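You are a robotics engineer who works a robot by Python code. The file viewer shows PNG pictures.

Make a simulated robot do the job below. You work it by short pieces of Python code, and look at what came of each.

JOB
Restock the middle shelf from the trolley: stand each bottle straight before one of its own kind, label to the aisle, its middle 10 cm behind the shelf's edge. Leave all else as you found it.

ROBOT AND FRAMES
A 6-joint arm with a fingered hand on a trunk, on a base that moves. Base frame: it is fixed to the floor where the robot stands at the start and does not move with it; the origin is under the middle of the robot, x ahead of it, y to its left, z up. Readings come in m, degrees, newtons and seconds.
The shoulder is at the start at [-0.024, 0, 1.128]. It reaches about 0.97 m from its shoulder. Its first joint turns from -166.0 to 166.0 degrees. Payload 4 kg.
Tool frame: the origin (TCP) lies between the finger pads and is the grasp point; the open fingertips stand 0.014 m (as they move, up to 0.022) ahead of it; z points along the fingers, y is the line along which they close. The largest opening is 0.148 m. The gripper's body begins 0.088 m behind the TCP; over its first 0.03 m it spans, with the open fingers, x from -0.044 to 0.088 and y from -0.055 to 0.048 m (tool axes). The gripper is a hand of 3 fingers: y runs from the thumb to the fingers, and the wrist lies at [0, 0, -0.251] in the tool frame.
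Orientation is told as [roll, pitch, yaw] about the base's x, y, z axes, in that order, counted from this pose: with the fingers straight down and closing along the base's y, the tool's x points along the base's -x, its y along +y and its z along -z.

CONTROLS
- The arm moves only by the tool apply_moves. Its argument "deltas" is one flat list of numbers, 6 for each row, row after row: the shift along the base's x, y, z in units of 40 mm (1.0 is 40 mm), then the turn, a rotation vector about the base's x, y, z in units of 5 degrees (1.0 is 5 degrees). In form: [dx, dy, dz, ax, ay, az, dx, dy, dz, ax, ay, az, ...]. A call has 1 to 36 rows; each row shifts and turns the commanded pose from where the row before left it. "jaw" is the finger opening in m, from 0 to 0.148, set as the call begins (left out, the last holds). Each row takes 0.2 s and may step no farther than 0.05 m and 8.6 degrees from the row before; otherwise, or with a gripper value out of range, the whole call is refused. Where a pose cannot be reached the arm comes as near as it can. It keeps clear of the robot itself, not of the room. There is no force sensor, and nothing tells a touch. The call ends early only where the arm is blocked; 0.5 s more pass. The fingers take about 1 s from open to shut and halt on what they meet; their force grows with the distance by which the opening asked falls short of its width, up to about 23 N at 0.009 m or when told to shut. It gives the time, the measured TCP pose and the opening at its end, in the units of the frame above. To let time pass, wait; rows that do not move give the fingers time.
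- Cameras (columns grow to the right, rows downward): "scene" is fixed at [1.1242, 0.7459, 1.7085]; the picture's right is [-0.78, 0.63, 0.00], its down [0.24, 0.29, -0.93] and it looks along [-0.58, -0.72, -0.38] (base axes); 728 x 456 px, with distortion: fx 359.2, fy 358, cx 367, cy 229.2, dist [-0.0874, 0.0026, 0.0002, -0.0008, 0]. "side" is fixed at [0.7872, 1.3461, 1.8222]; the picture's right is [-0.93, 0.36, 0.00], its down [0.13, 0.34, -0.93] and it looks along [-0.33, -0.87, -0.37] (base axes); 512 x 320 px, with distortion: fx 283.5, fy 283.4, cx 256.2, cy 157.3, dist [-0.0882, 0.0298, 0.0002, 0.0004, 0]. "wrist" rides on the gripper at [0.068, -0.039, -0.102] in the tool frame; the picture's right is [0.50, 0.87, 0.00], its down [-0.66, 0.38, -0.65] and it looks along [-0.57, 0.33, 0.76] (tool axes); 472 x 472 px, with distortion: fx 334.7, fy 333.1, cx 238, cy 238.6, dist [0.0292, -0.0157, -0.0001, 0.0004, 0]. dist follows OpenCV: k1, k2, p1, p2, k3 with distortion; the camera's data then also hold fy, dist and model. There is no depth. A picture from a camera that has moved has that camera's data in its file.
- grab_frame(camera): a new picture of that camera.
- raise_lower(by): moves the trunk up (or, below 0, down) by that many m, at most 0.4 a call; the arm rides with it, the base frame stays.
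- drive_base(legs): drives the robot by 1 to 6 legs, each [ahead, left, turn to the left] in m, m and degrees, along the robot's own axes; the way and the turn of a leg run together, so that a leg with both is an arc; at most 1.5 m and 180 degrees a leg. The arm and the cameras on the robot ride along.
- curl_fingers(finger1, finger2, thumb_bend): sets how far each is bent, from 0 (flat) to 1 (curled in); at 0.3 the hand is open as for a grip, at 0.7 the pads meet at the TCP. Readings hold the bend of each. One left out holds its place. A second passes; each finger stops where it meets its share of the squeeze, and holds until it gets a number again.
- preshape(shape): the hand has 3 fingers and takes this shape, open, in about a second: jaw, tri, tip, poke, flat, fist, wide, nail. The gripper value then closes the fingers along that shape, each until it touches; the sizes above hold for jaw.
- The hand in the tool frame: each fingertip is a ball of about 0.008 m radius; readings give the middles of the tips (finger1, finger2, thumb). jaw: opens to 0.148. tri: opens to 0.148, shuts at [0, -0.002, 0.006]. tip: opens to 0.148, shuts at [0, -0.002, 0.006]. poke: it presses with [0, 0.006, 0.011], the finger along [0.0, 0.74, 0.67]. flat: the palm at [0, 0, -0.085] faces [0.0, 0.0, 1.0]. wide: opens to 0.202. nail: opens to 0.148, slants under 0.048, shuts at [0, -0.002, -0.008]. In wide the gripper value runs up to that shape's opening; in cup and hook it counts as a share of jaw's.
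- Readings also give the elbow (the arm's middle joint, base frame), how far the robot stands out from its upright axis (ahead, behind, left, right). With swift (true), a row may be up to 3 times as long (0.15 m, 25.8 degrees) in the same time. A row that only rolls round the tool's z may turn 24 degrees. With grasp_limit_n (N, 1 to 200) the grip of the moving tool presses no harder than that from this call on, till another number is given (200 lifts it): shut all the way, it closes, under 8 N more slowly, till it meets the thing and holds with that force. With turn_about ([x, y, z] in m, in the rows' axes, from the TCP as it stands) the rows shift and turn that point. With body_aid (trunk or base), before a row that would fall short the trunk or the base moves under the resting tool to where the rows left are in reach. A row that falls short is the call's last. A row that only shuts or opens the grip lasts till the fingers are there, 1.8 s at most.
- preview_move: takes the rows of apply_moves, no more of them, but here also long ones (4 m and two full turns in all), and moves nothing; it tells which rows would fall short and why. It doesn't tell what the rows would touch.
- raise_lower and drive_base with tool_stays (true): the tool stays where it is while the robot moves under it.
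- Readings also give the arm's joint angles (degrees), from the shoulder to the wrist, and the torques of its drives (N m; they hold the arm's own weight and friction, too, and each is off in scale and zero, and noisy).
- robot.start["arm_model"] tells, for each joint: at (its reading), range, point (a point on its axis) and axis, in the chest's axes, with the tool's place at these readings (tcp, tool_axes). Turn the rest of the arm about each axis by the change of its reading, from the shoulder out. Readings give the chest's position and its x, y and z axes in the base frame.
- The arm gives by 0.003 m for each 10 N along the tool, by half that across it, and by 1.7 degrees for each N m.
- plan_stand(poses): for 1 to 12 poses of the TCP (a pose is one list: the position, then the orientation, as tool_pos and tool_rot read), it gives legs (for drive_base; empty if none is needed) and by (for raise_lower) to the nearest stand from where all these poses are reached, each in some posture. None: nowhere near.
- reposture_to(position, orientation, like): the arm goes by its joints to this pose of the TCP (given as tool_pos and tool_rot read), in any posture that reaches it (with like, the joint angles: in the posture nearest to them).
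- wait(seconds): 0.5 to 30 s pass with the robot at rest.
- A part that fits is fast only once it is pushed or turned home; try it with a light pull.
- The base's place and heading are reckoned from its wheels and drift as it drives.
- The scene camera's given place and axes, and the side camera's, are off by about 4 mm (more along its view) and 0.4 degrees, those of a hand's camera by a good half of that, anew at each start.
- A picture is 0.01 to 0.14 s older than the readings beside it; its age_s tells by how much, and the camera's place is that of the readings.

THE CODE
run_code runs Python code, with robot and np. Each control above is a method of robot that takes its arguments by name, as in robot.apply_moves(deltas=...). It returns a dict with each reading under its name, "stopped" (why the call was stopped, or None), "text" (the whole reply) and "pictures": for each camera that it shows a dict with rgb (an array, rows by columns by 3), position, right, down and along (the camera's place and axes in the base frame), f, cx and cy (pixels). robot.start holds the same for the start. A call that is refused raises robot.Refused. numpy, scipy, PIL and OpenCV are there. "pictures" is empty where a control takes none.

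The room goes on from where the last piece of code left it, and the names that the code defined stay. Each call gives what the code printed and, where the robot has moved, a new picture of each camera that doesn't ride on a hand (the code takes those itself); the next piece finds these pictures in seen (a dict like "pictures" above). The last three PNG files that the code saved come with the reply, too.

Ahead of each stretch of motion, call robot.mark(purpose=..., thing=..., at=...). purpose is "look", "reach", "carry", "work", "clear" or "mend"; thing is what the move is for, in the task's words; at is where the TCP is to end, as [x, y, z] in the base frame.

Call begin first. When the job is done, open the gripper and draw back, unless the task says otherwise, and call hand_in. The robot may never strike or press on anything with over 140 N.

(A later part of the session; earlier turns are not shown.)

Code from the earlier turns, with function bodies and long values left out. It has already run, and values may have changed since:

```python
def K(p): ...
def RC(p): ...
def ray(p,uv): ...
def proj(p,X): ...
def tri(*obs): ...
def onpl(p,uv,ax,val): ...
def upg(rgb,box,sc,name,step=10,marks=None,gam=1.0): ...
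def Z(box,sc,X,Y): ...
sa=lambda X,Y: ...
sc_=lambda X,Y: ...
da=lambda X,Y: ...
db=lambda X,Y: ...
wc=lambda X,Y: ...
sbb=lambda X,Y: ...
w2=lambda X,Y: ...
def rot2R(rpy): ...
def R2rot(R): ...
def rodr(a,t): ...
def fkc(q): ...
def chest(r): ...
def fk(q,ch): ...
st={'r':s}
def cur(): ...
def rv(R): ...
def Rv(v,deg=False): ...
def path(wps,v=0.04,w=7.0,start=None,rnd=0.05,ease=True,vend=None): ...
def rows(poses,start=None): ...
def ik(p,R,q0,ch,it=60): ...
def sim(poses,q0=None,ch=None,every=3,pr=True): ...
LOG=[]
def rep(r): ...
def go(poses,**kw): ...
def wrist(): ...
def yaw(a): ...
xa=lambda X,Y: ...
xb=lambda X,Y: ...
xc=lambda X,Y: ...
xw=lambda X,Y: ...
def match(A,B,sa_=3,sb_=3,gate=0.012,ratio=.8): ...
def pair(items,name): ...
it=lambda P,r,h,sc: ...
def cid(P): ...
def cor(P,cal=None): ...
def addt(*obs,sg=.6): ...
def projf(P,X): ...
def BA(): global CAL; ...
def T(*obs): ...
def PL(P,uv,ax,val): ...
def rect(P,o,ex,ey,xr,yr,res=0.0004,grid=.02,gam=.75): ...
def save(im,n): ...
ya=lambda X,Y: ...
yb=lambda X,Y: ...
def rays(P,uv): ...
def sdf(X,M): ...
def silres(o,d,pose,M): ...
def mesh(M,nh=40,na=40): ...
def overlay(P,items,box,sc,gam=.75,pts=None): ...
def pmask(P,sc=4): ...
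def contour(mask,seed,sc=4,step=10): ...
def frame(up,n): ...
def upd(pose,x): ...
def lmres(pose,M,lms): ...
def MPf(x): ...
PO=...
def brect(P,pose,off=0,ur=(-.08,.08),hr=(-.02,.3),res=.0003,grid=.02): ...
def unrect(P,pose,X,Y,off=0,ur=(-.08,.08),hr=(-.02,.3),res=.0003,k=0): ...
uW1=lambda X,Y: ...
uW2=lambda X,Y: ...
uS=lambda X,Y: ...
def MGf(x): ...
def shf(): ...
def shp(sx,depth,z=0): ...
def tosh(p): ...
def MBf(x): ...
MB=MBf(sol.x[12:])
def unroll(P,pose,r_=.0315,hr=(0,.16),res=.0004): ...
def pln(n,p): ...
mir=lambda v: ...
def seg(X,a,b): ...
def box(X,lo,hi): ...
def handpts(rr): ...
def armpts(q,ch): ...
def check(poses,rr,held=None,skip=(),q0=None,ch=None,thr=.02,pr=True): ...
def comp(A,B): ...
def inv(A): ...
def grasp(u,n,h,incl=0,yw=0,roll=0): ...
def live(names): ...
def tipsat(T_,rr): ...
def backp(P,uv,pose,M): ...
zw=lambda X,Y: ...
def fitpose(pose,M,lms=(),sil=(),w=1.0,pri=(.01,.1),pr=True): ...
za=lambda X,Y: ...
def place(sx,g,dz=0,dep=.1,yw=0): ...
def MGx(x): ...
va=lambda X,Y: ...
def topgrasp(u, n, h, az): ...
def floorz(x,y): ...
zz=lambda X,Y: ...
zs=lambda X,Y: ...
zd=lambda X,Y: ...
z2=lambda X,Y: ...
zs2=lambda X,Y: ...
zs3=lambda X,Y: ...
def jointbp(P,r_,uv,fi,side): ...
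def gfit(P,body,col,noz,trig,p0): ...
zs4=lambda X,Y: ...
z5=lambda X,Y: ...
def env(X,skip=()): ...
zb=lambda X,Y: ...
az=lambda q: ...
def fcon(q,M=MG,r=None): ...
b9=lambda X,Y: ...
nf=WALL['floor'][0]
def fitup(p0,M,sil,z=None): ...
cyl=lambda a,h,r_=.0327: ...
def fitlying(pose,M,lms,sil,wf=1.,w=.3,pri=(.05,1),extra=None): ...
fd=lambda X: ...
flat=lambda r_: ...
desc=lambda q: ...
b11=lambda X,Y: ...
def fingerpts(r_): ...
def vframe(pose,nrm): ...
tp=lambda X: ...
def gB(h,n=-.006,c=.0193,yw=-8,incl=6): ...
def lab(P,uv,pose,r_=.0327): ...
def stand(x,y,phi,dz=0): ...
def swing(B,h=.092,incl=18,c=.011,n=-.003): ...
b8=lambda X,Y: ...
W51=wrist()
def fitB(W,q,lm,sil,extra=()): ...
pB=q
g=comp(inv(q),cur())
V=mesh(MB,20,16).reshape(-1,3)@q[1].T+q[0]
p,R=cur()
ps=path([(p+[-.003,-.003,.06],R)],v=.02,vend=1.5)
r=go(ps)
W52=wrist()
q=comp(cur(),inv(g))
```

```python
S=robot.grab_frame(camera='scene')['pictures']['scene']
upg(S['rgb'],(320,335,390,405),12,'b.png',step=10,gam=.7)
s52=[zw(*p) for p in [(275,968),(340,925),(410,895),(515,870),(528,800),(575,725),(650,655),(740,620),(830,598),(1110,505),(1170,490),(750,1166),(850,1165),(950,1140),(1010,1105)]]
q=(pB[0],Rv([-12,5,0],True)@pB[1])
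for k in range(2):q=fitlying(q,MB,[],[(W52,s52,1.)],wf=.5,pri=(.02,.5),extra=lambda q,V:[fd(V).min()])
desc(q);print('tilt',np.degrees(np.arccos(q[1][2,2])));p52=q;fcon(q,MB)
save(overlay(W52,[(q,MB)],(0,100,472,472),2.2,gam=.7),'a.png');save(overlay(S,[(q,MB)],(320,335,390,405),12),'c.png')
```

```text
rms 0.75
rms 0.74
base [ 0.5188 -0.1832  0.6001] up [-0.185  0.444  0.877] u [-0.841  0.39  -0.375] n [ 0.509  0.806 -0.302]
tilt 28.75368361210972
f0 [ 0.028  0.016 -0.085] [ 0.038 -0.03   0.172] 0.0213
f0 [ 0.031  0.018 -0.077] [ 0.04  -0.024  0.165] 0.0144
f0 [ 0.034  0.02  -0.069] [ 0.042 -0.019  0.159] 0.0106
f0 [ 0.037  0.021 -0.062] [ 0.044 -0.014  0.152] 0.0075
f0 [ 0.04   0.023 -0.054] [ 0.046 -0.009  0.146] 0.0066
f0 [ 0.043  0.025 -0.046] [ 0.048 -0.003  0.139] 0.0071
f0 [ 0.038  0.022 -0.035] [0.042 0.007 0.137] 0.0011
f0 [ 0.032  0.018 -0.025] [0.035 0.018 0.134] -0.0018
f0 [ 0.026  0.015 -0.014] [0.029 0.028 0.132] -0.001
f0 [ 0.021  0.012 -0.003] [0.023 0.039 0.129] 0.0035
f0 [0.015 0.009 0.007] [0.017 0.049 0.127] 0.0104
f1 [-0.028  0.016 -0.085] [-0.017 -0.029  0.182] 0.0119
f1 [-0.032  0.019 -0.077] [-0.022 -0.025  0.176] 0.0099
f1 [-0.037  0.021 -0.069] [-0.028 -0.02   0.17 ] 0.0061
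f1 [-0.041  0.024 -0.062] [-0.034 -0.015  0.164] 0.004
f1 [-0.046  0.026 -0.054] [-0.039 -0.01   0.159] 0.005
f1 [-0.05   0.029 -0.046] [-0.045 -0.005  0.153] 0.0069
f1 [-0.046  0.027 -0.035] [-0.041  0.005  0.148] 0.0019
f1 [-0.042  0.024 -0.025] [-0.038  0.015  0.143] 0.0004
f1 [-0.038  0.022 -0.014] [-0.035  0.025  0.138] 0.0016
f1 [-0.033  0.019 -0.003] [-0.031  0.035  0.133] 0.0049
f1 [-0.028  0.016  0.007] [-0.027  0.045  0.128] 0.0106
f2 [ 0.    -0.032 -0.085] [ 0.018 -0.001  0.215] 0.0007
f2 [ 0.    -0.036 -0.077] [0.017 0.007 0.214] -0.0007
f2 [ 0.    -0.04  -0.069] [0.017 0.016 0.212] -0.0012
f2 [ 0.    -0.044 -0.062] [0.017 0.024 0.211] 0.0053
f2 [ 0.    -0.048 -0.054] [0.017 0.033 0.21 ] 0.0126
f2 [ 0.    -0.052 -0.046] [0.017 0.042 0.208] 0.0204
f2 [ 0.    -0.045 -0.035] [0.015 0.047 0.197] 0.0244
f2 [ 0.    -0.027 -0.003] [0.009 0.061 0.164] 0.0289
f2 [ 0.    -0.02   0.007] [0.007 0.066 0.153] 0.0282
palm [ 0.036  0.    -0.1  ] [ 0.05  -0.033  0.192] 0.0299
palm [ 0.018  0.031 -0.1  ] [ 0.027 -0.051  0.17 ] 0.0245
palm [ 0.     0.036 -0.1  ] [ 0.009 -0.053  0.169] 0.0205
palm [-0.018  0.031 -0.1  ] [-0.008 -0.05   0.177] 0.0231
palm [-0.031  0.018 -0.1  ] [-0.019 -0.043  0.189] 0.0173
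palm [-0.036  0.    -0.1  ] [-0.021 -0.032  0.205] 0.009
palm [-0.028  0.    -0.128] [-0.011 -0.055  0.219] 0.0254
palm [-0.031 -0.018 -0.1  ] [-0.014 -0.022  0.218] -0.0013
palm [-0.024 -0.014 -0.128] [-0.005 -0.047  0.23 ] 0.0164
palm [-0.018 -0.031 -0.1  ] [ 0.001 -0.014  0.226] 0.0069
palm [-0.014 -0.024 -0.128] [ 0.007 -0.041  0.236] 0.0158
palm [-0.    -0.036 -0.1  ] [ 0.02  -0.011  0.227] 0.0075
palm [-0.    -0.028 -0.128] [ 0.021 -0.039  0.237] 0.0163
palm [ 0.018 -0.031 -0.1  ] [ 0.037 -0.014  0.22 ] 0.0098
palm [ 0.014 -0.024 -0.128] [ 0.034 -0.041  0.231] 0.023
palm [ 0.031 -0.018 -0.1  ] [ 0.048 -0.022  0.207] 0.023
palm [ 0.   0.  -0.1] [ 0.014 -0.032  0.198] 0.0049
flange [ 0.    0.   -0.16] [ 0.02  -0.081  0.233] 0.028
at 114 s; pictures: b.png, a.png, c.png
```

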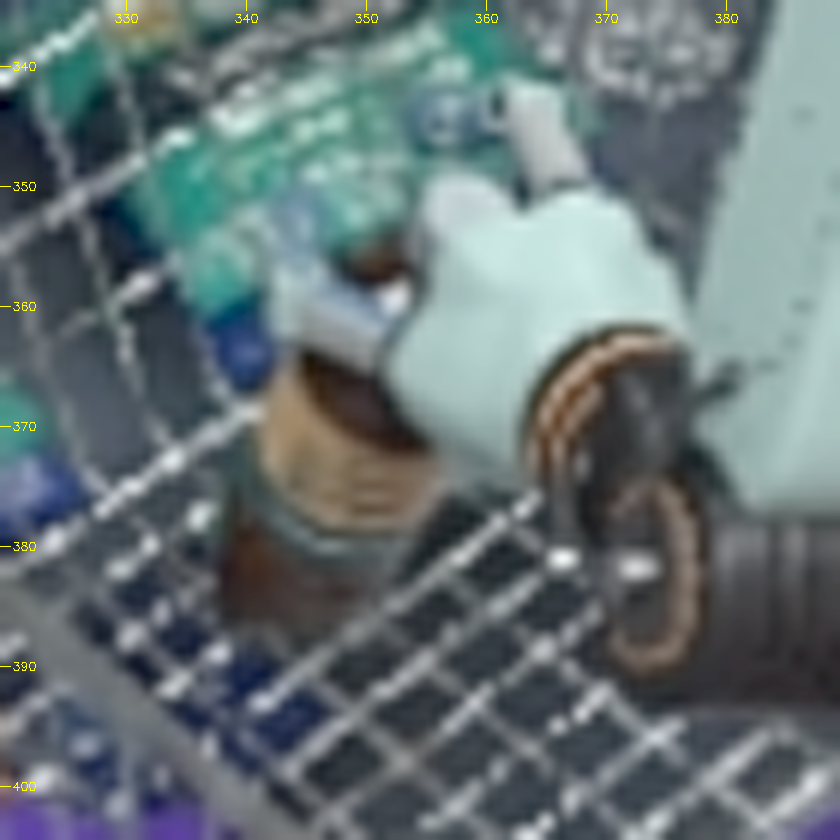

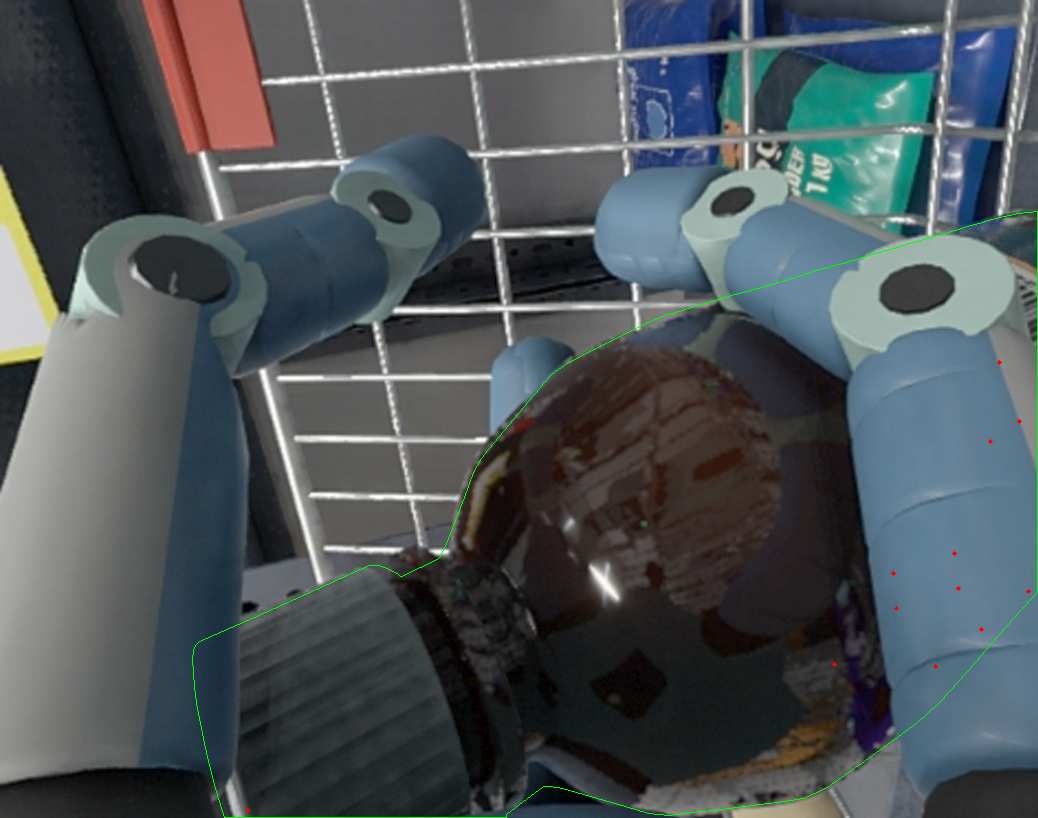

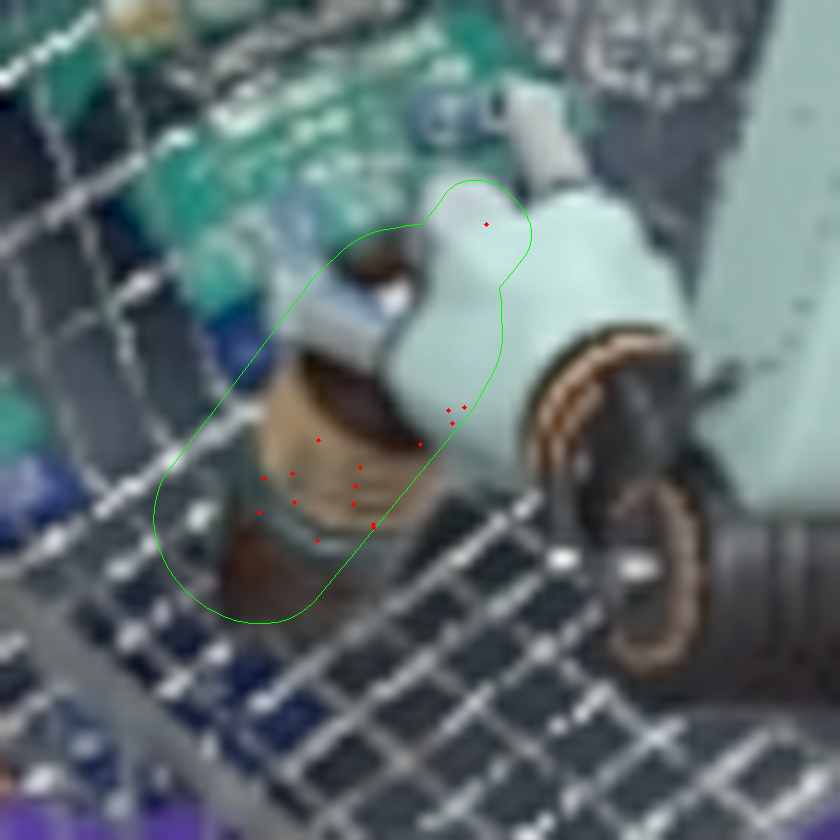

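```python
b12=lambda X,Y:Z((320,335),12,X,Y)
sS=[b12(*p) for p in [(278,375),(255,425),(228,490),(218,580),(245,622),(310,636),(365,600),(410,540),(445,490)]]
for k in range(2):q=fitlying(q,MB,[('floor',S,b12(372,492))],[(W52,s52,1.),(S,sS,.6)],w=.25,wf=.5,pri=(.02,.5),extra=lambda q,V:[fd(V).min()])
desc(q);print('tilt',np.degrees(np.arccos(q[1][2,2])),az(q));p52=q
save(overlay(W52,[(q,MB)],(0,100,472,472),2.2,gam=.7),'a.png');save(overlay(S,[(q,MB)],(320,335,390,405),12),'c.png')
g=comp(inv(q),cur())
def righted(q,M=MB,frac=1):
    V=mesh(M,20,32).reshape(-1,3)@q[1].T+q[0];c=V[fd(V).argmin()];ax=np.cross(q[1][:,2],nf);Q=Rv(ax/np.linalg.norm(ax)*np.arcsin(np.linalg.norm(ax))*frac)
    return (c+Q@(q[0]-c),Q@q[1])
Bs=righted(q);desc(Bs);print(az(Bs),fd(Bs[0]))
ps=path([comp(righted(q,MB,f),g) for f in(.33,.66,1)],v=.015,w=5,rnd=.005);qs,_=check(ps,[.017,.033,.02],held=('B1',inv(g)),thr=.03);print(ps[-1][0],R2rot(ps[-1][1]))
```

```text
rms 1.26
rms 1.26
base [ 0.5068 -0.1686  0.5925] up [-0.103  0.347  0.932] u [-0.835  0.479 -0.271] n [ 0.54   0.806 -0.24 ]
tilt 21.217111805679696 56.2
base [ 0.5073 -0.1703  0.5854] up [-0.012  0.109  0.994] u [-0.847  0.527 -0.068] n [ 0.531  0.843 -0.086]
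57.8 -0.0030632568910798808
5 rows; ik err 0.0000 max dq [2. 2. 1. 1. 3. 4.] end q [ -2.  77.  69. -62.  76.  -3.] min [ -7.  77.  67. -66.  76.  -3.] max [ -2.  81.  69. -62.  86.   9.]
  held-floor -5mm@3; held-front 29mm@4
[ 0.4782 -0.1955  0.7307] [-62.8063 -21.1465 -27.1557]
at 114 s; pictures: a.png, c.png
```

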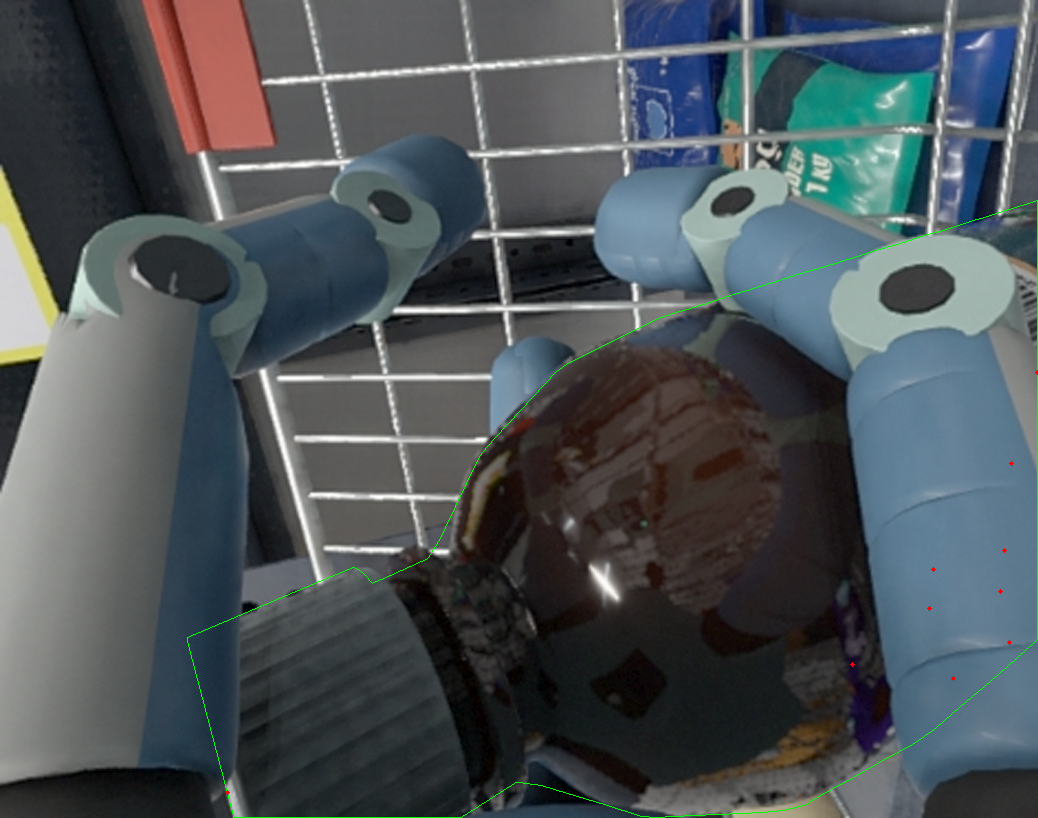

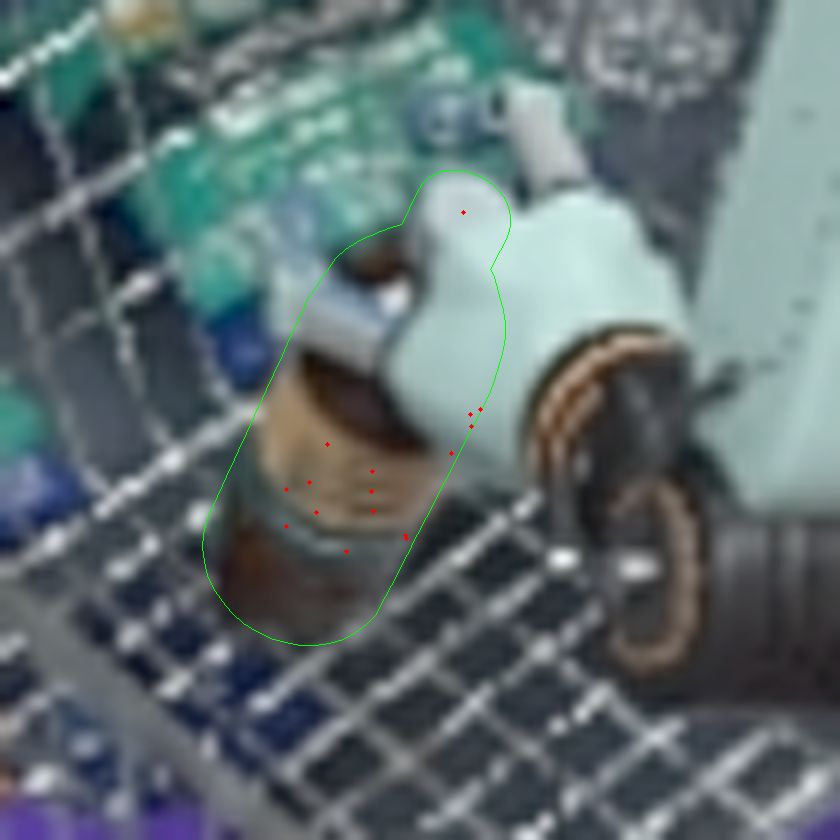

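```python
def gq(B,u,n,h,incl,yw,roll):
    Q=Rv([0,0,yw],True);p_,R_=grasp(u,n,h,incl,0,roll);return comp(B,(Q@p_,Q@R_))
PO['B1']=Bs=(Bs[0]+[0,0,.003],Bs[1])
for yw in(15,25,35):
  for incl in(14,18):
    Tg=gq(Bs,-.014,-.028,.084,incl,yw,0);qq,e=ik(*Tg,np.array([-8,90,0,55,-66,88,60.]),chest(st['r']))
    print(yw,incl,e.round(4));check([Tg],.082,q0=qq,thr=.03)
PO['B1']=p52
```

```text
15 14 0.0156
1 rows; ik err 0.0154 max dq  end q [ -4. 107.  21. -69.  99.  51.] min [ -4. 107.  21. -69.  99.  51.] max [ -4. 107.  21. -69.  99.  51.]
  elbow-near -51mm@0; upper-near -45mm@0; f0-floor 2mm@0; f1-B1 7mm@0; f2-B1 11mm@0; f0-B1 13mm@0; palm-B1 16mm@0; f0-front 20mm@0; cam-floor 21mm@0
15 18 0.0014
1 rows; ik err 0.0018 max dq  end q [ -4. 112.   8. -68.  98.  44.] min [ -4. 112.   8. -68.  98.  44.] max [ -4. 112.   8. -68.  98.  44.]
  elbow-near -90mm@0; upper-near -83mm@0; f0-floor 3mm@0; f1-B1 5mm@0; f2-B1 10mm@0; palm-B1 12mm@0; f0-B1 13mm@0; f0-front 24mm@0; cam-floor 29mm@0
25 14 0.0
1 rows; ik err 0.0000 max dq  end q [ -5. 102.  36. -76.  91.  57.] min [ -5. 102.  36. -76.  91.  57.] max [ -5. 102.  36. -76.  91.  57.]
  elbow-near -16mm@0; upper-near -11mm@0; f0-floor 2mm@0; f1-B1 7mm@0; f2-B1 11mm@0; f0-B1 13mm@0; palm-B1 16mm@0; cam-floor 21mm@0; f0-front 27mm@0
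25 18 0.0
1 rows; ik err 0.0000 max dq  end q [ -5.  97.  43. -74.  87.  60.] min [ -5.  97.  43. -74.  87.  60.] max [ -5.  97.  43. -74.  87.  60.]
  f0-floor 3mm@0; f1-B1 5mm@0; f2-B1 10mm@0; palm-B1 12mm@0; f0-B1 13mm@0; elbow-near 15mm@0; upper-near 20mm@0; cam-floor 29mm@0
35 14 0.0
1 rows; ik err 0.0000 max dq  end q [ -6.  96.  52. -85.  85.  66.] min [ -6.  96.  52. -85.  85.  66.] max [ -6.  96.  52. -85.  85.  66.]
  f0-floor 2mm@0; f1-B1 7mm@0; f2-B1 11mm@0; f0-B1 13mm@0; palm-B1 16mm@0; cam-floor 21mm@0; elbow-near 24mm@0; upper-near 29mm@0
35 18 0.0
1 rows; ik err 0.0000 max dq  end q [ -6.  92.  57. -83.  81.  67.] min [ -6.  92.  57. -83.  81.  67.] max [ -6.  92.  57. -83.  81.  67.]
  f0-floor 3mm@0; f1-B1 5mm@0; f2-B1 10mm@0; palm-B1 12mm@0; f0-B1 13mm@0; cam-floor 29mm@0
at 114 s; pictures: none, as the robot has not moved
```

```python
tw=lambda B,a:(B[0],B[1]@Rv([0,0,a],True))
wp=[comp(tw(righted(p52,MB,f*1.1),18*f),g) for f in(.33,.66,1)];wp=[(p+[0,0,.001],R) for p,R in wp]
ps=path(wp,v=.012,w=4,rnd=.005);qs,_=check(ps,[.017,.033,.02],held=('B1',inv(g)),thr=.03)
robot.mark(purpose='mend',thing='brown bottle',at=wp[-1][0].round(3).tolist())
r=go(ps);print(r['joint torques'],r['fingertips'])
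W53=wrist();q=comp(cur(),inv(g));desc(q)
S=robot.grab_frame(camera='scene')['pictures']['scene']
save(overlay(W53,[(q,MB)],(0,100,472,472),2.5,gam=.7),'a.png');save(overlay(S,[(q,MB)],(320,335,390,405),12),'c.png')
```

```text
8 rows; ik err 0.0000 max dq [1. 2. 3. 2. 3. 2.] end q [ -2.  72.  83. -80.  66.   1.] min [ -7.  72.  68. -80.  66.   1.] max [ -2.  81.  83. -67.  86.  10.]
  held-floor -6mm@7; held-front 28mm@7
{'stopped': None, 'clock': 116.2, 'tool_pos': [0.4941, -0.2043, 0.7319], 'tool_rot': [-61.7, -18.3, -9.6], 'finger_gap': 0.0139, 'bend': [0.66, 0.62, 0.66], 'joint angles': [-2.0, 71.6, 0.0, 82.7, -79.3, 65.5, 0.5]}
err [0.0006 0.0013 0.0008] [0.6  0.2  0.04]
[1.27, -20.28, -0.47, -3.01, -0.23, 0.42, 0.08] [[0.0123, 0.0101, 0.0047], [-0.0205, 0.0089, 0.0046], [0.0004, -0.0159, 0.0061]]
base [ 0.5073 -0.1675  0.5868] up [0.001 0.074 0.997] u [-0.97   0.242 -0.017] n [ 0.242  0.967 -0.072]
at 116 s; pictures: scene, side, a.png, c.png
```

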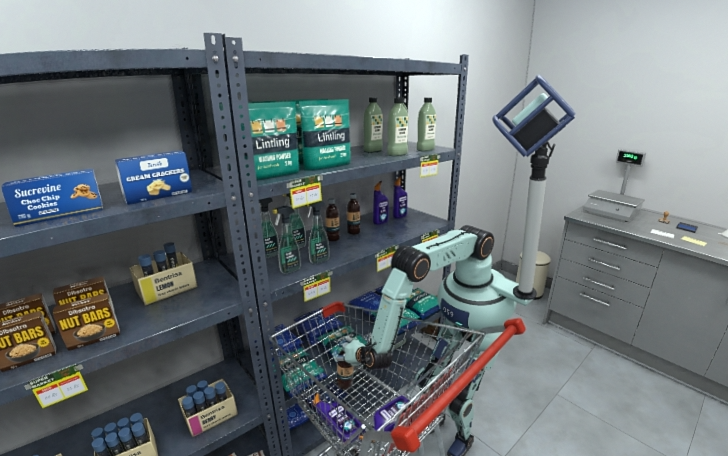

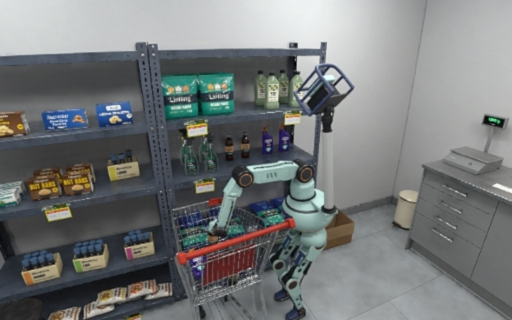

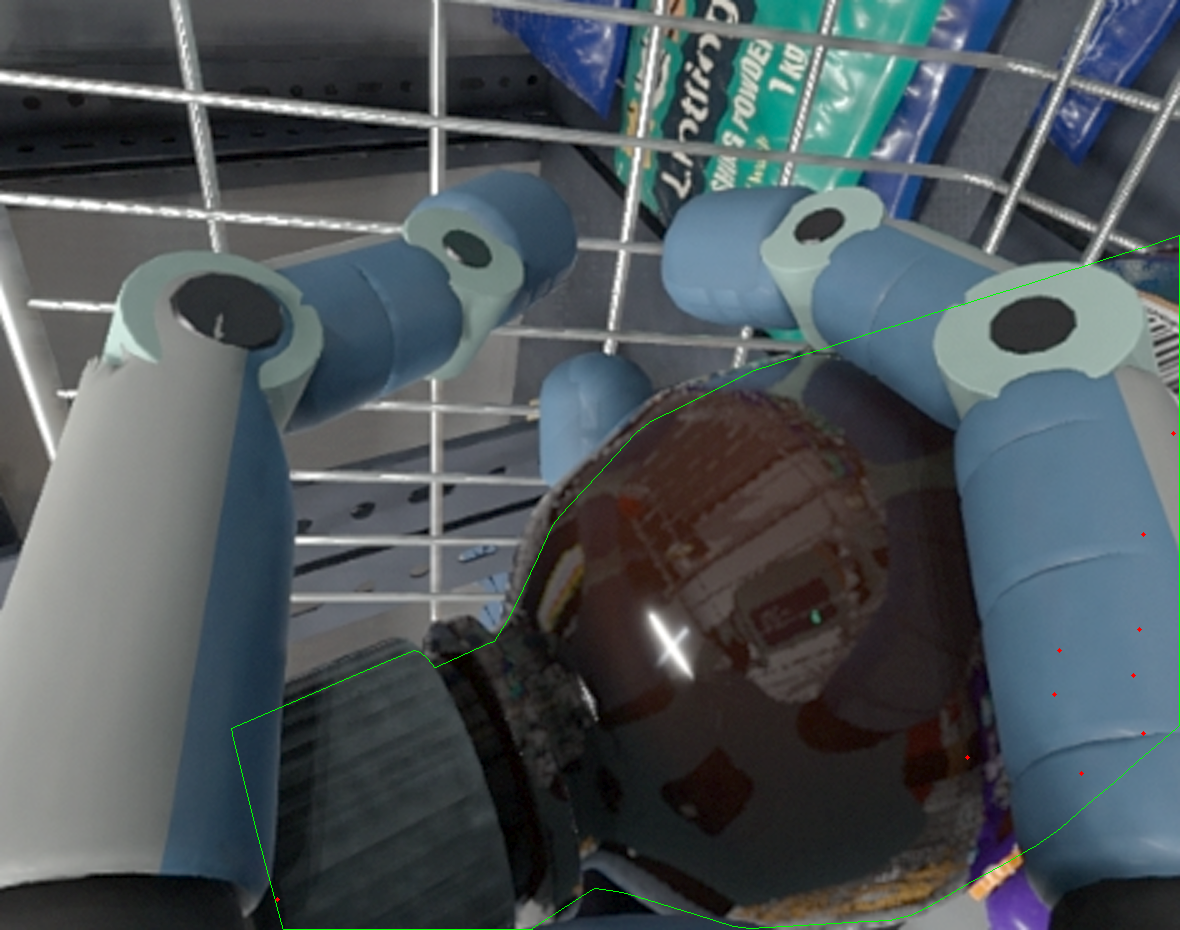

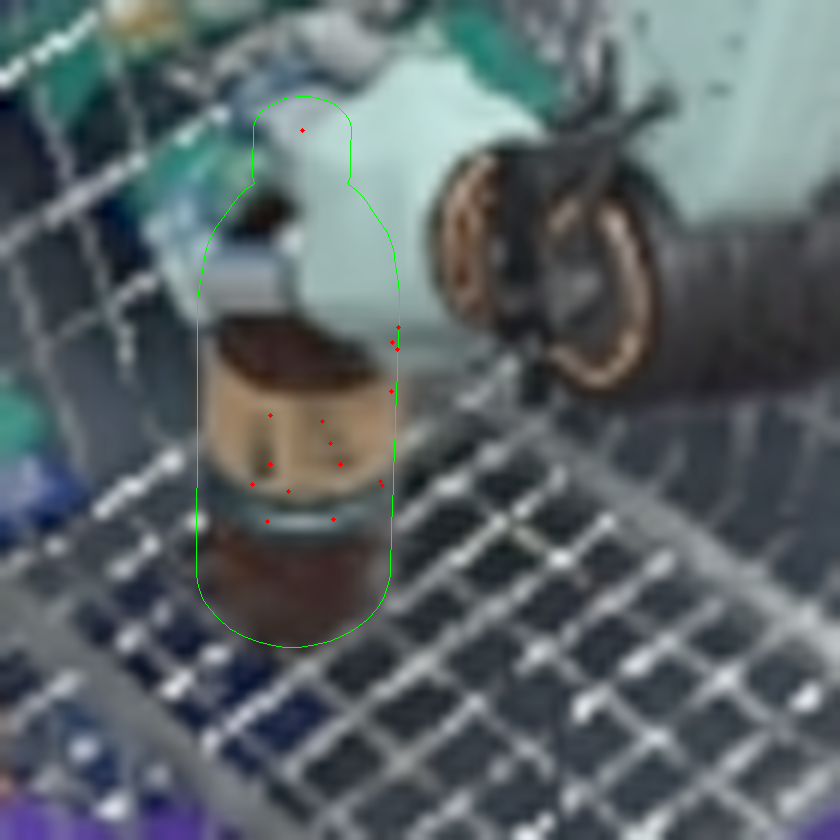

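```python
Bs=stand(.505,-.167,70,.001);PO['B1']=Bs
p,R=cur();print(comp(inv(Bs),(p,R)))
YW=22
wp=[gq(Bs,.008,.028,.165,38,YW,-58),gq(Bs,-.002,.034,.165,38,YW,-30),gq(Bs,-.014,.028,.150,34,YW,0)]
ps=[(p-R[:,2]*.002,R),(p-R[:,2]*.006,R)];ps+=path(wp,start=ps[-1],v=.02,w=8,rnd=.015)
qs,bb=check(ps[2:],.082,thr=.03)
Tg=gq(Bs,-.014,-.028,.089,18,YW,0);check(path([Tg],start=wp[-1],v=.018,w=5),.082,q0=qs[-1],thr=.03)
if min(v[0] for v in bb.values())>.004:
    robot.mark(purpose='reach',thing='brown bottle',at=Tg[0].round(3).tolist())
    r=go(ps,jaw=.148);W54=wrist()
    save(overlay(W54,[(Bs,MB)],(0,0,472,472),2.5,gam=.7),'a.png')
```

```text
(array([-0.0095,  0.0527,  0.138 ]), array([[ 0.948 , -0.1453, -0.283 ],
       [ 0.1441, -0.597 ,  0.7892],
       [-0.2836, -0.789 , -0.545 ]]))
13 rows; ik err 0.0001 max dq [2. 1. 2. 2. 1. 8.] end q [-10.  72.  78. -73.  68.  67.] min [-10.  66.  78. -78.  64.   2.] max [ -3.  72.  87. -71.  68.  67.]
  f2-B1 5mm@0; palm-B1 9mm@0; f0-B1 17mm@0; f1-B1 18mm@0
7 rows; ik err 0.0001 max dq [1. 4. 4. 2. 2. 1.] end q [ -6.  91.  58. -82.  82.  67.] min [-10.  74.  58. -82.  69.  67.] max [ -6.  91.  77. -73.  82.  68.]
  f1-B1 6mm@6; f0-floor 9mm@6; f2-B1 10mm@6; palm-B1 13mm@6; f0-B1 13mm@5
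{'stopped': None, 'clock': 119.8, 'tool_pos': [0.516, -0.1238, 0.7324], 'tool_rot': [1.3, -62.5, -89.7], 'finger_gap': 0.1469, 'bend': [0.3, 0.3, 0.3], 'joint angles': [-9.9, 72.8, 0.0, 77.5, -72.4, 68.8, 67.1]}
err [-0.0003 -0.0015 -0.0028] [-0.21 -0.13 -0.44]
at 120 s; pictures: scene, side, a.png
```

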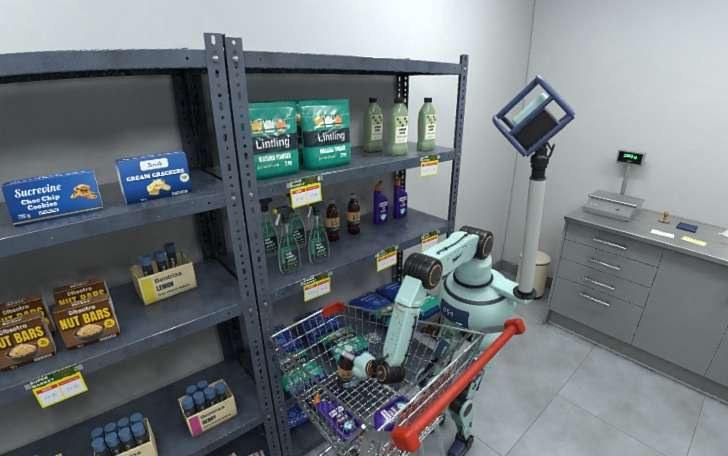

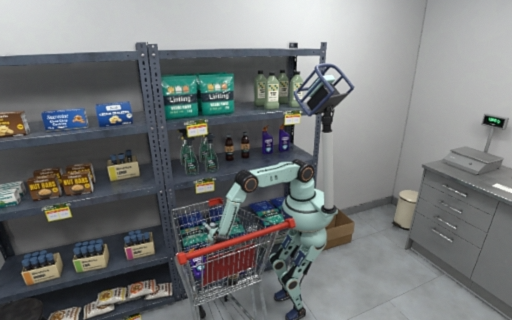

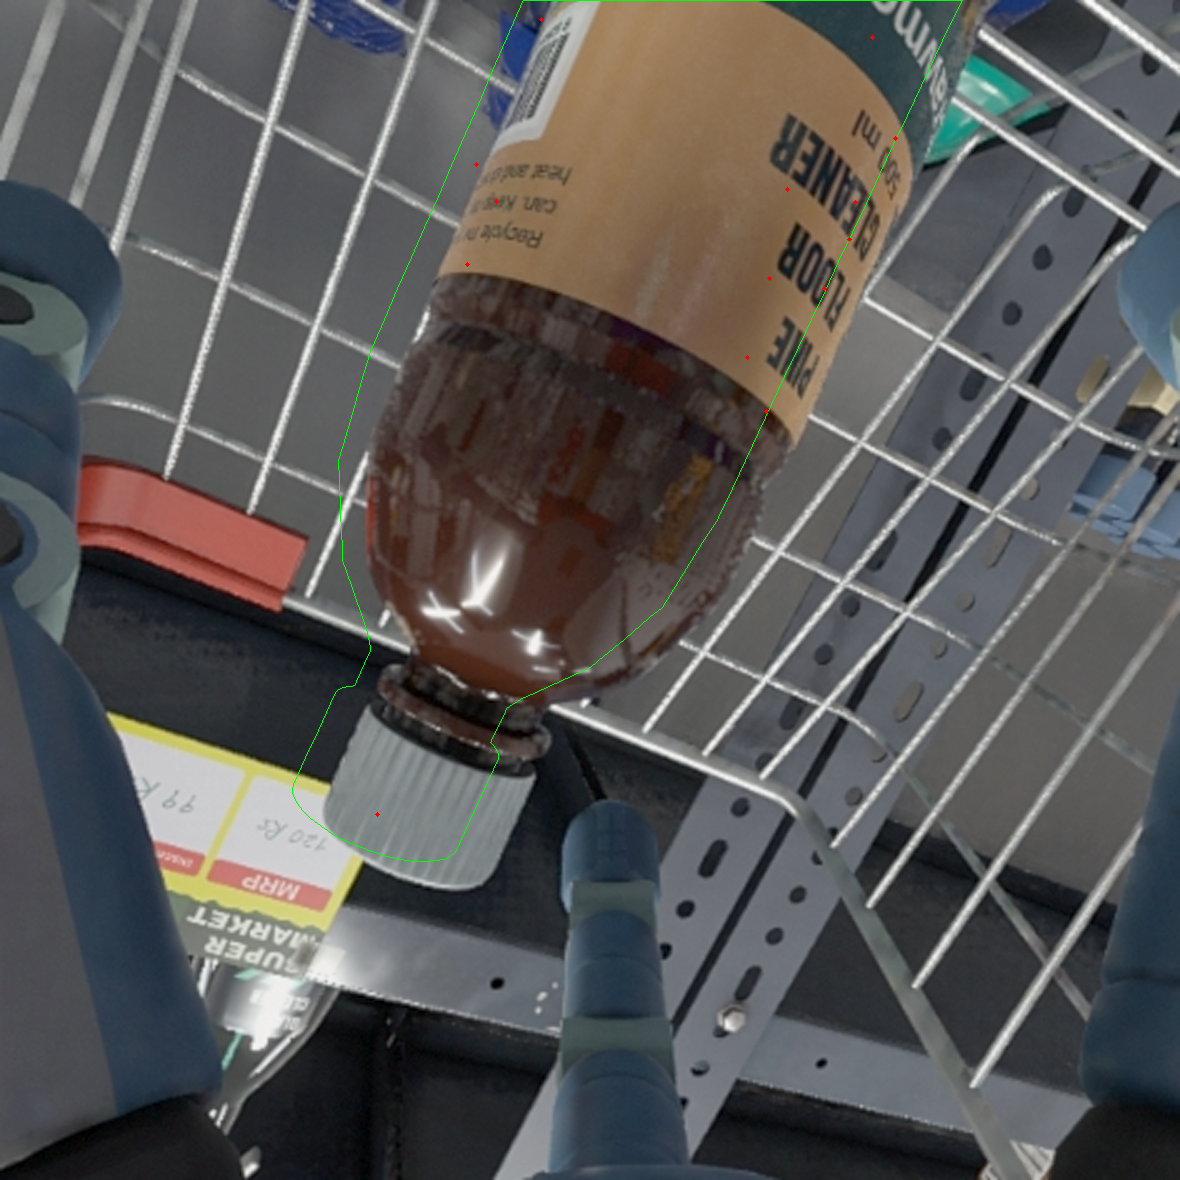

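```python
q=fitlying(Bs,MB,[('bcT',W54,zw(542,141)),('R',W54,zw(537,238)),('heat',W54,zw(566,176))],[(W54,[zw(*p) for p in [(550,5),(490,150),(437,280),(385,400),(366,510),(378,590),(365,710),(325,800),(400,878),(480,885),(533,778),(620,680),(720,595),(795,445),(880,260),(975,30)]],1.)],w=1,wf=.2,extra=lambda q,V:[fd(V).min(),*((q[1][:,2]-nf)*.03)]);desc(q);print(az(q));PO['B1']=Bs=q
for nm,uv in dict(cR=(783,140),fR=(795,253),pE=(780,342),ml=(860,123)).items():
    X,a=lab(W54,zw(*uv),q);MB['L'][nm]=cyl(a,X[2]);print(nm,a.round(1),X[2].round(4))
save(overlay(W54,[(q,MB)],(0,0,472,400),2.2,gam=.7),'b.png')
for haz in(92,96,100):
    Tg=gq(Bs,-.014,-.028,.089,18,haz-az(q),0);ps=path([Tg],v=.018,w=5);qs,bb=check(ps,.082,thr=.035)
```

```text
rms 0.44
base [ 0.5092 -0.1685  0.5871] up [-0.017  0.183  0.983] u [-0.888  0.449 -0.099] n [ 0.459  0.875 -0.155]
62.3
cR 28.5 0.0918
fR 13.7 0.1029
pE 6.7 0.1139
ml 11.4 0.0826
6 rows; ik err 0.0001 max dq [1. 5. 6. 2. 4. 1.] end q [ -7.  95.  52. -83.  86.  65.] min [-10.  75.  52. -83.  70.  65.] max [ -7.  95.  76. -74.  86.  68.]
  f1-B1 6mm@5; f0-floor 8mm@5; f2-B1 10mm@5; f0-B1 13mm@3; palm-B1 13mm@5; wrist-B2 24mm@4; elbow-near 24mm@5; cam-floor 26mm@5; upper-near 29mm@5
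6 rows; ik err 0.0001 max dq [1. 5. 5. 3. 3. 1.] end q [ -7.  94.  57. -87.  84.  68.] min [-10.  75.  57. -87.  70.  68.] max [ -7.  94.  76. -74.  84.  69.]
  f1-B1 6mm@5; f0-floor 8mm@5; f2-B1 10mm@5; palm-B1 13mm@5; f0-B1 13mm@5; wrist-B2 22mm@4; cam-floor 26mm@5; elbow-near 35mm@5
6 rows; ik err 0.0001 max dq [1. 4. 4. 4. 3. 1.] end q [ -7.  92.  61. -91.  83.  70.] min [-10.  75.  61. -91.  70.  68.] max [ -7.  92.  76. -74.  83.  70.]
  f1-B1 6mm@5; f0-floor 8mm@5; f2-B1 10mm@5; palm-B1 13mm@5; f0-B1 13mm@5; wrist-B2 23mm@4; cam-floor 26mm@5
at 120 s; pictures: b.png
```

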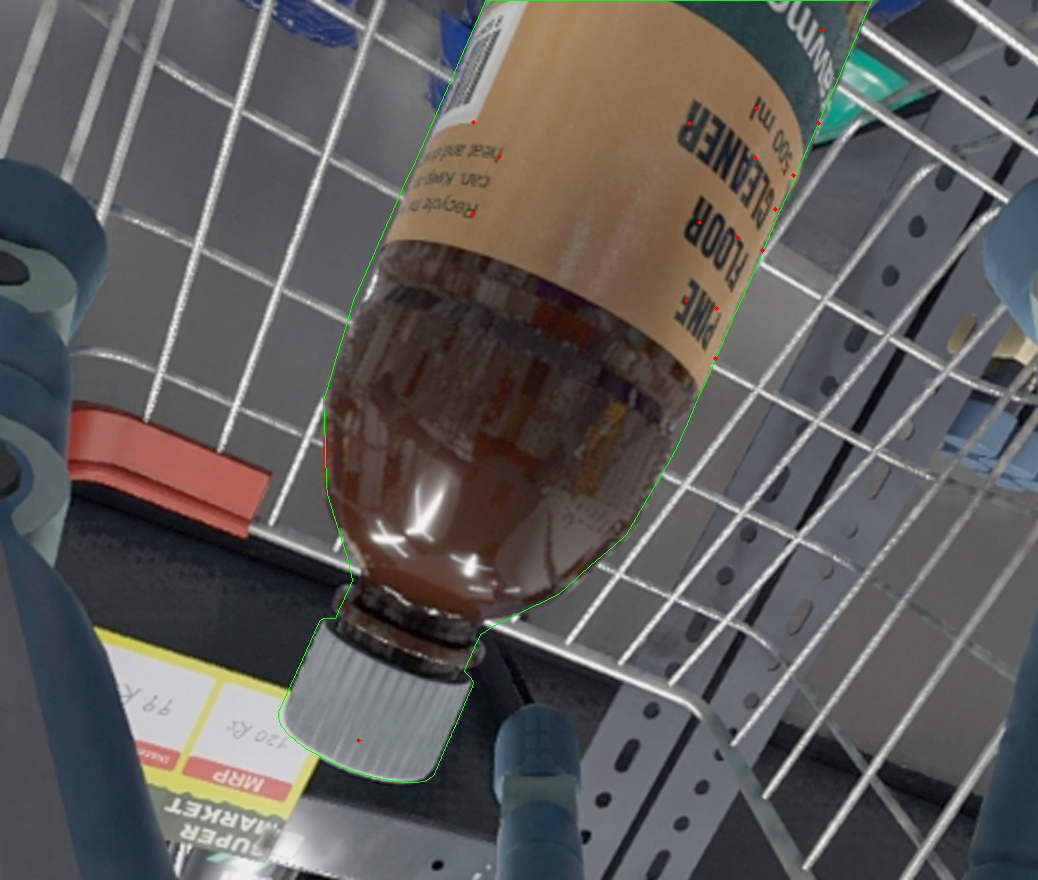

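```python
Tg=gq(Bs,-.014,-.028,.089,18,93-az(Bs),0);Tg=(Tg[0]+[0,0,.002],Tg[1]);ps=path([Tg],v=.018,w=5)
r=go(ps)
W55=wrist();save(overlay(W55,live(['B1']),(0,0,472,472),1.8,gam=.7),'b.png')
r=rep(robot.curl_fingers(finger1=.8,finger2=.8,thumb_bend=.8));print(r['fingertips'],r['joint torques'])
W56=wrist()
save(overlay(W56,live(['B1']),(0,0,472,472),2.5,gam=.7),'a.png')
S=robot.grab_frame(camera='scene')['pictures']['scene'];save(overlay(S,live(['B1']),(320,335,390,405),12),'c.png')
```

```text
{'stopped': None, 'clock': 121.4, 'tool_pos': [0.5241, -0.1795, 0.6835], 'tool_rot': [2.4, -82.4, -88.7], 'finger_gap': 0.1469, 'bend': [0.3, 0.3, 0.3], 'joint angles': [-6.8, 94.2, 0.0, 54.1, -84.4, 85.2, 66.0]}
err [ 0.0008 -0.0007  0.0017] [0.18 0.04 0.2 ]
{'stopped': None, 'clock': 122.7, 'tool_pos': [0.5234, -0.1796, 0.6827], 'tool_rot': [1.1, -82.4, -87.4], 'finger_gap': 0.0544, 'bend': [0.51, 0.52, 0.62], 'joint angles': [-6.8, 94.1, 0.0, 54.5, -84.6, 85.1, 66.1]}
[[0.0341, 0.0242, 0.0098], [-0.0332, 0.0228, 0.0099], [0.0001, -0.0363, 0.0124]] [-1.12, -22.77, -0.45, -4.04, -0.63, 0.4, 0.1]
at 123 s; pictures: scene, side, b.png, a.png, c.png
```

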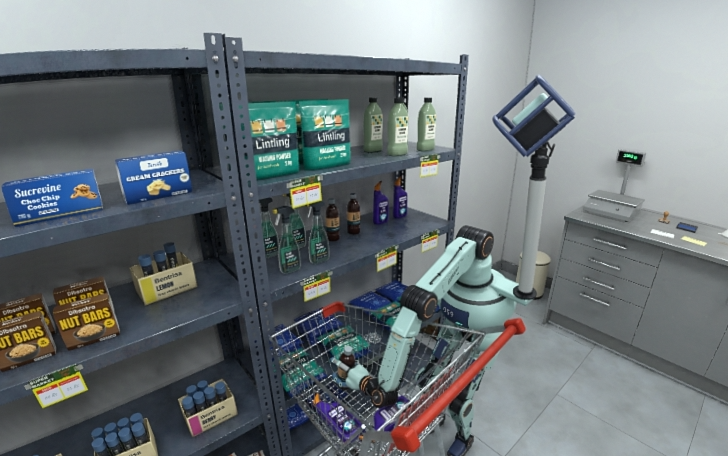

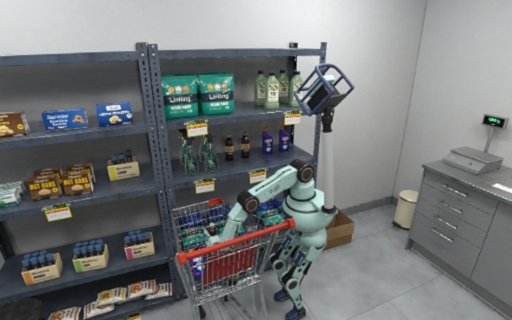

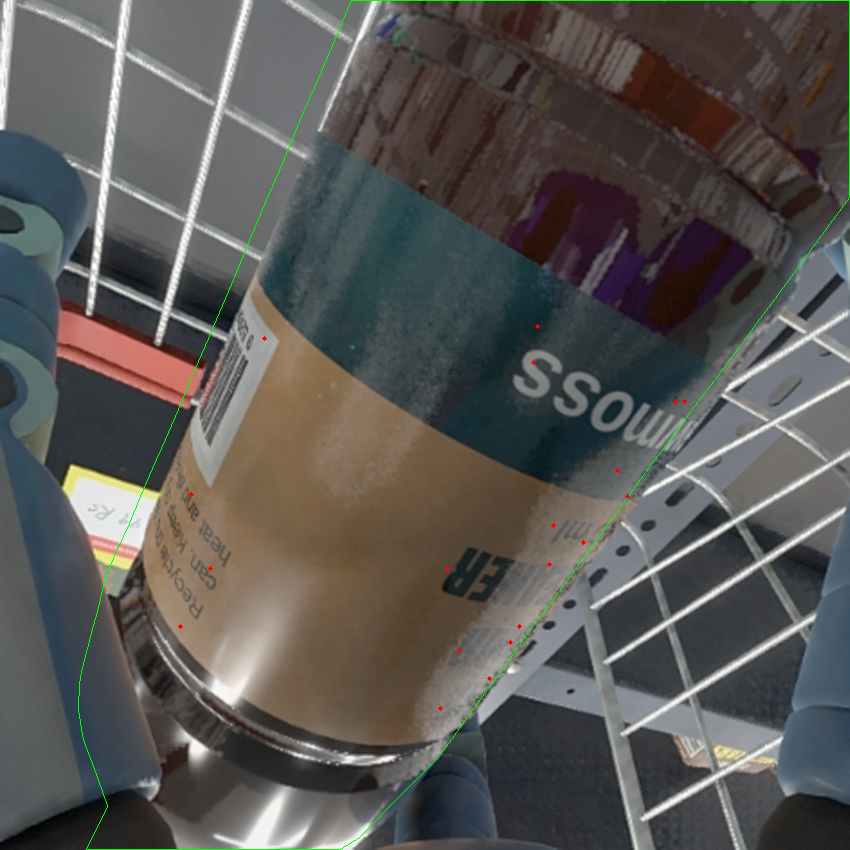

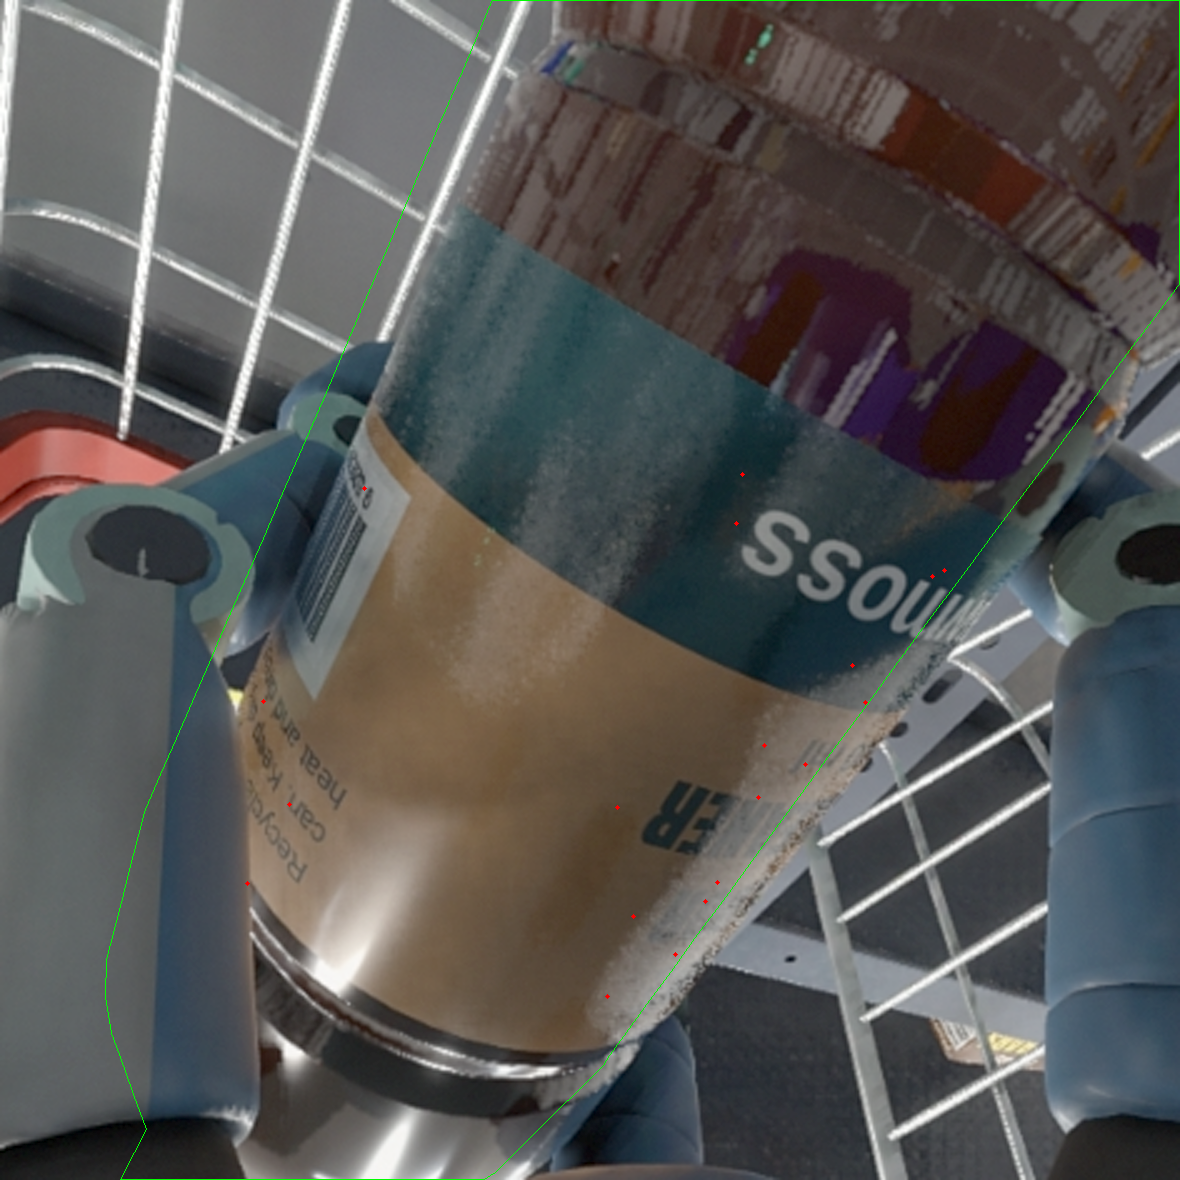

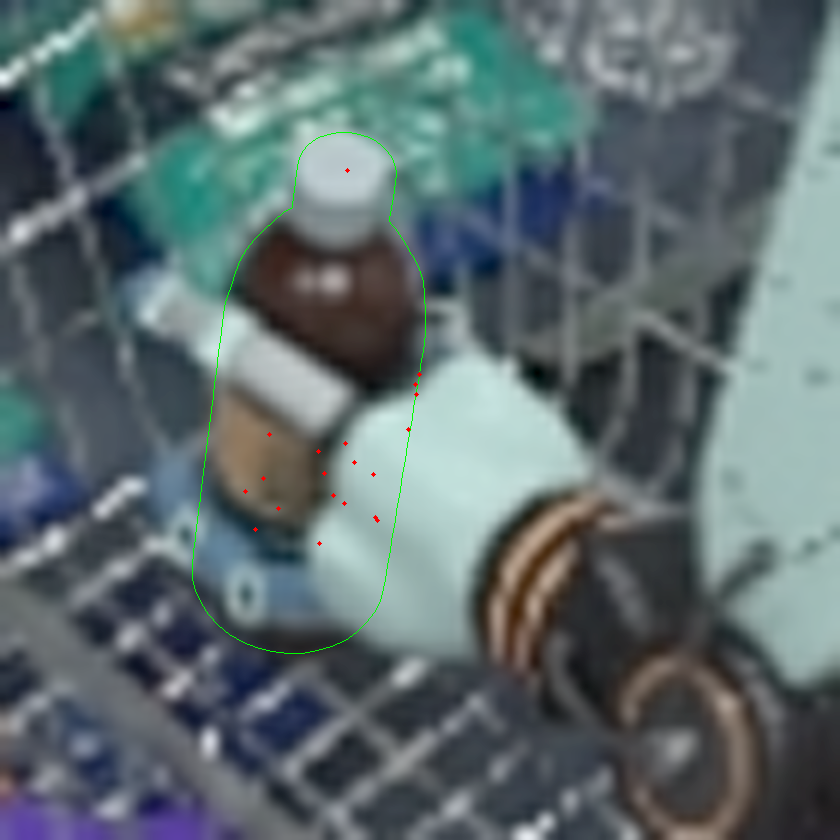

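```python
lm56=dict(bcT=(315,700),bcB=(411,497),R=(297,873),heat=(338,800),s2=(778,542),cR=(657,815));sil56=[(490,140),(440,245),(380,390),(1060,505),(980,620),(860,775),(700,980)]
q=fitB(W56,PO['B1'],lm56,sil56,extra=[('top',S,Z((320,335),12,343,168))]);pB=q;g=comp(inv(q),cur());print(g);PO['B1']=q
robot.mark(purpose='carry',thing='brown bottle',at=place(.235,g)[0].round(3).tolist())
p,R=cur()
r=go(path([(p+[-.003,0,.035],R)],v=.012,vend=1.5));print(r['joint torques'],r['fingertips'])
W57=wrist();q=comp(cur(),inv(g))
save(overlay(W57,[(q,MB)],(0,0,472,472),2.5,gam=.7),'a.png')
S=robot.grab_frame(camera='scene')['pictures']['scene'];save(overlay(S,[(q,MB)],(320,325,390,405),11),'c.png')
```

```text
shift [ 0. -0.  0.] turn [-0. -0.  0.] rms 0.43
base [ 0.5154 -0.168   0.5866] up [-0.041  0.174  0.984] u [-0.891  0.438 -0.115] n [ 0.451  0.882 -0.137]
(array([-0.0233,  0.0198,  0.0922]), array([[ 0.177 , -0.8617, -0.4756],
       [-0.2499, -0.5068,  0.8251],
       [-0.952 , -0.0272, -0.305 ]]))
{'stopped': None, 'clock': 123.9, 'tool_pos': [0.5207, -0.1785, 0.7166], 'tool_rot': [3.3, -82.5, -89.4], 'finger_gap': 0.0522, 'bend': [0.53, 0.58, 0.61], 'joint angles': [-6.9, 87.7, 0.0, 63.2, -84.8, 85.0, 68.7]}
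err [ 0.0003  0.0011 -0.0011] [-0.09 -0.29  0.18]
[-0.33, -24.6, -0.53, -4.36, -0.72, 2.13, -0.04] [[0.0319, 0.0207, 0.0093], [-0.028, 0.0137, 0.0061], [-0.0008, -0.0378, 0.0121]]
at 124 s; pictures: scene, side, a.png, c.png
```

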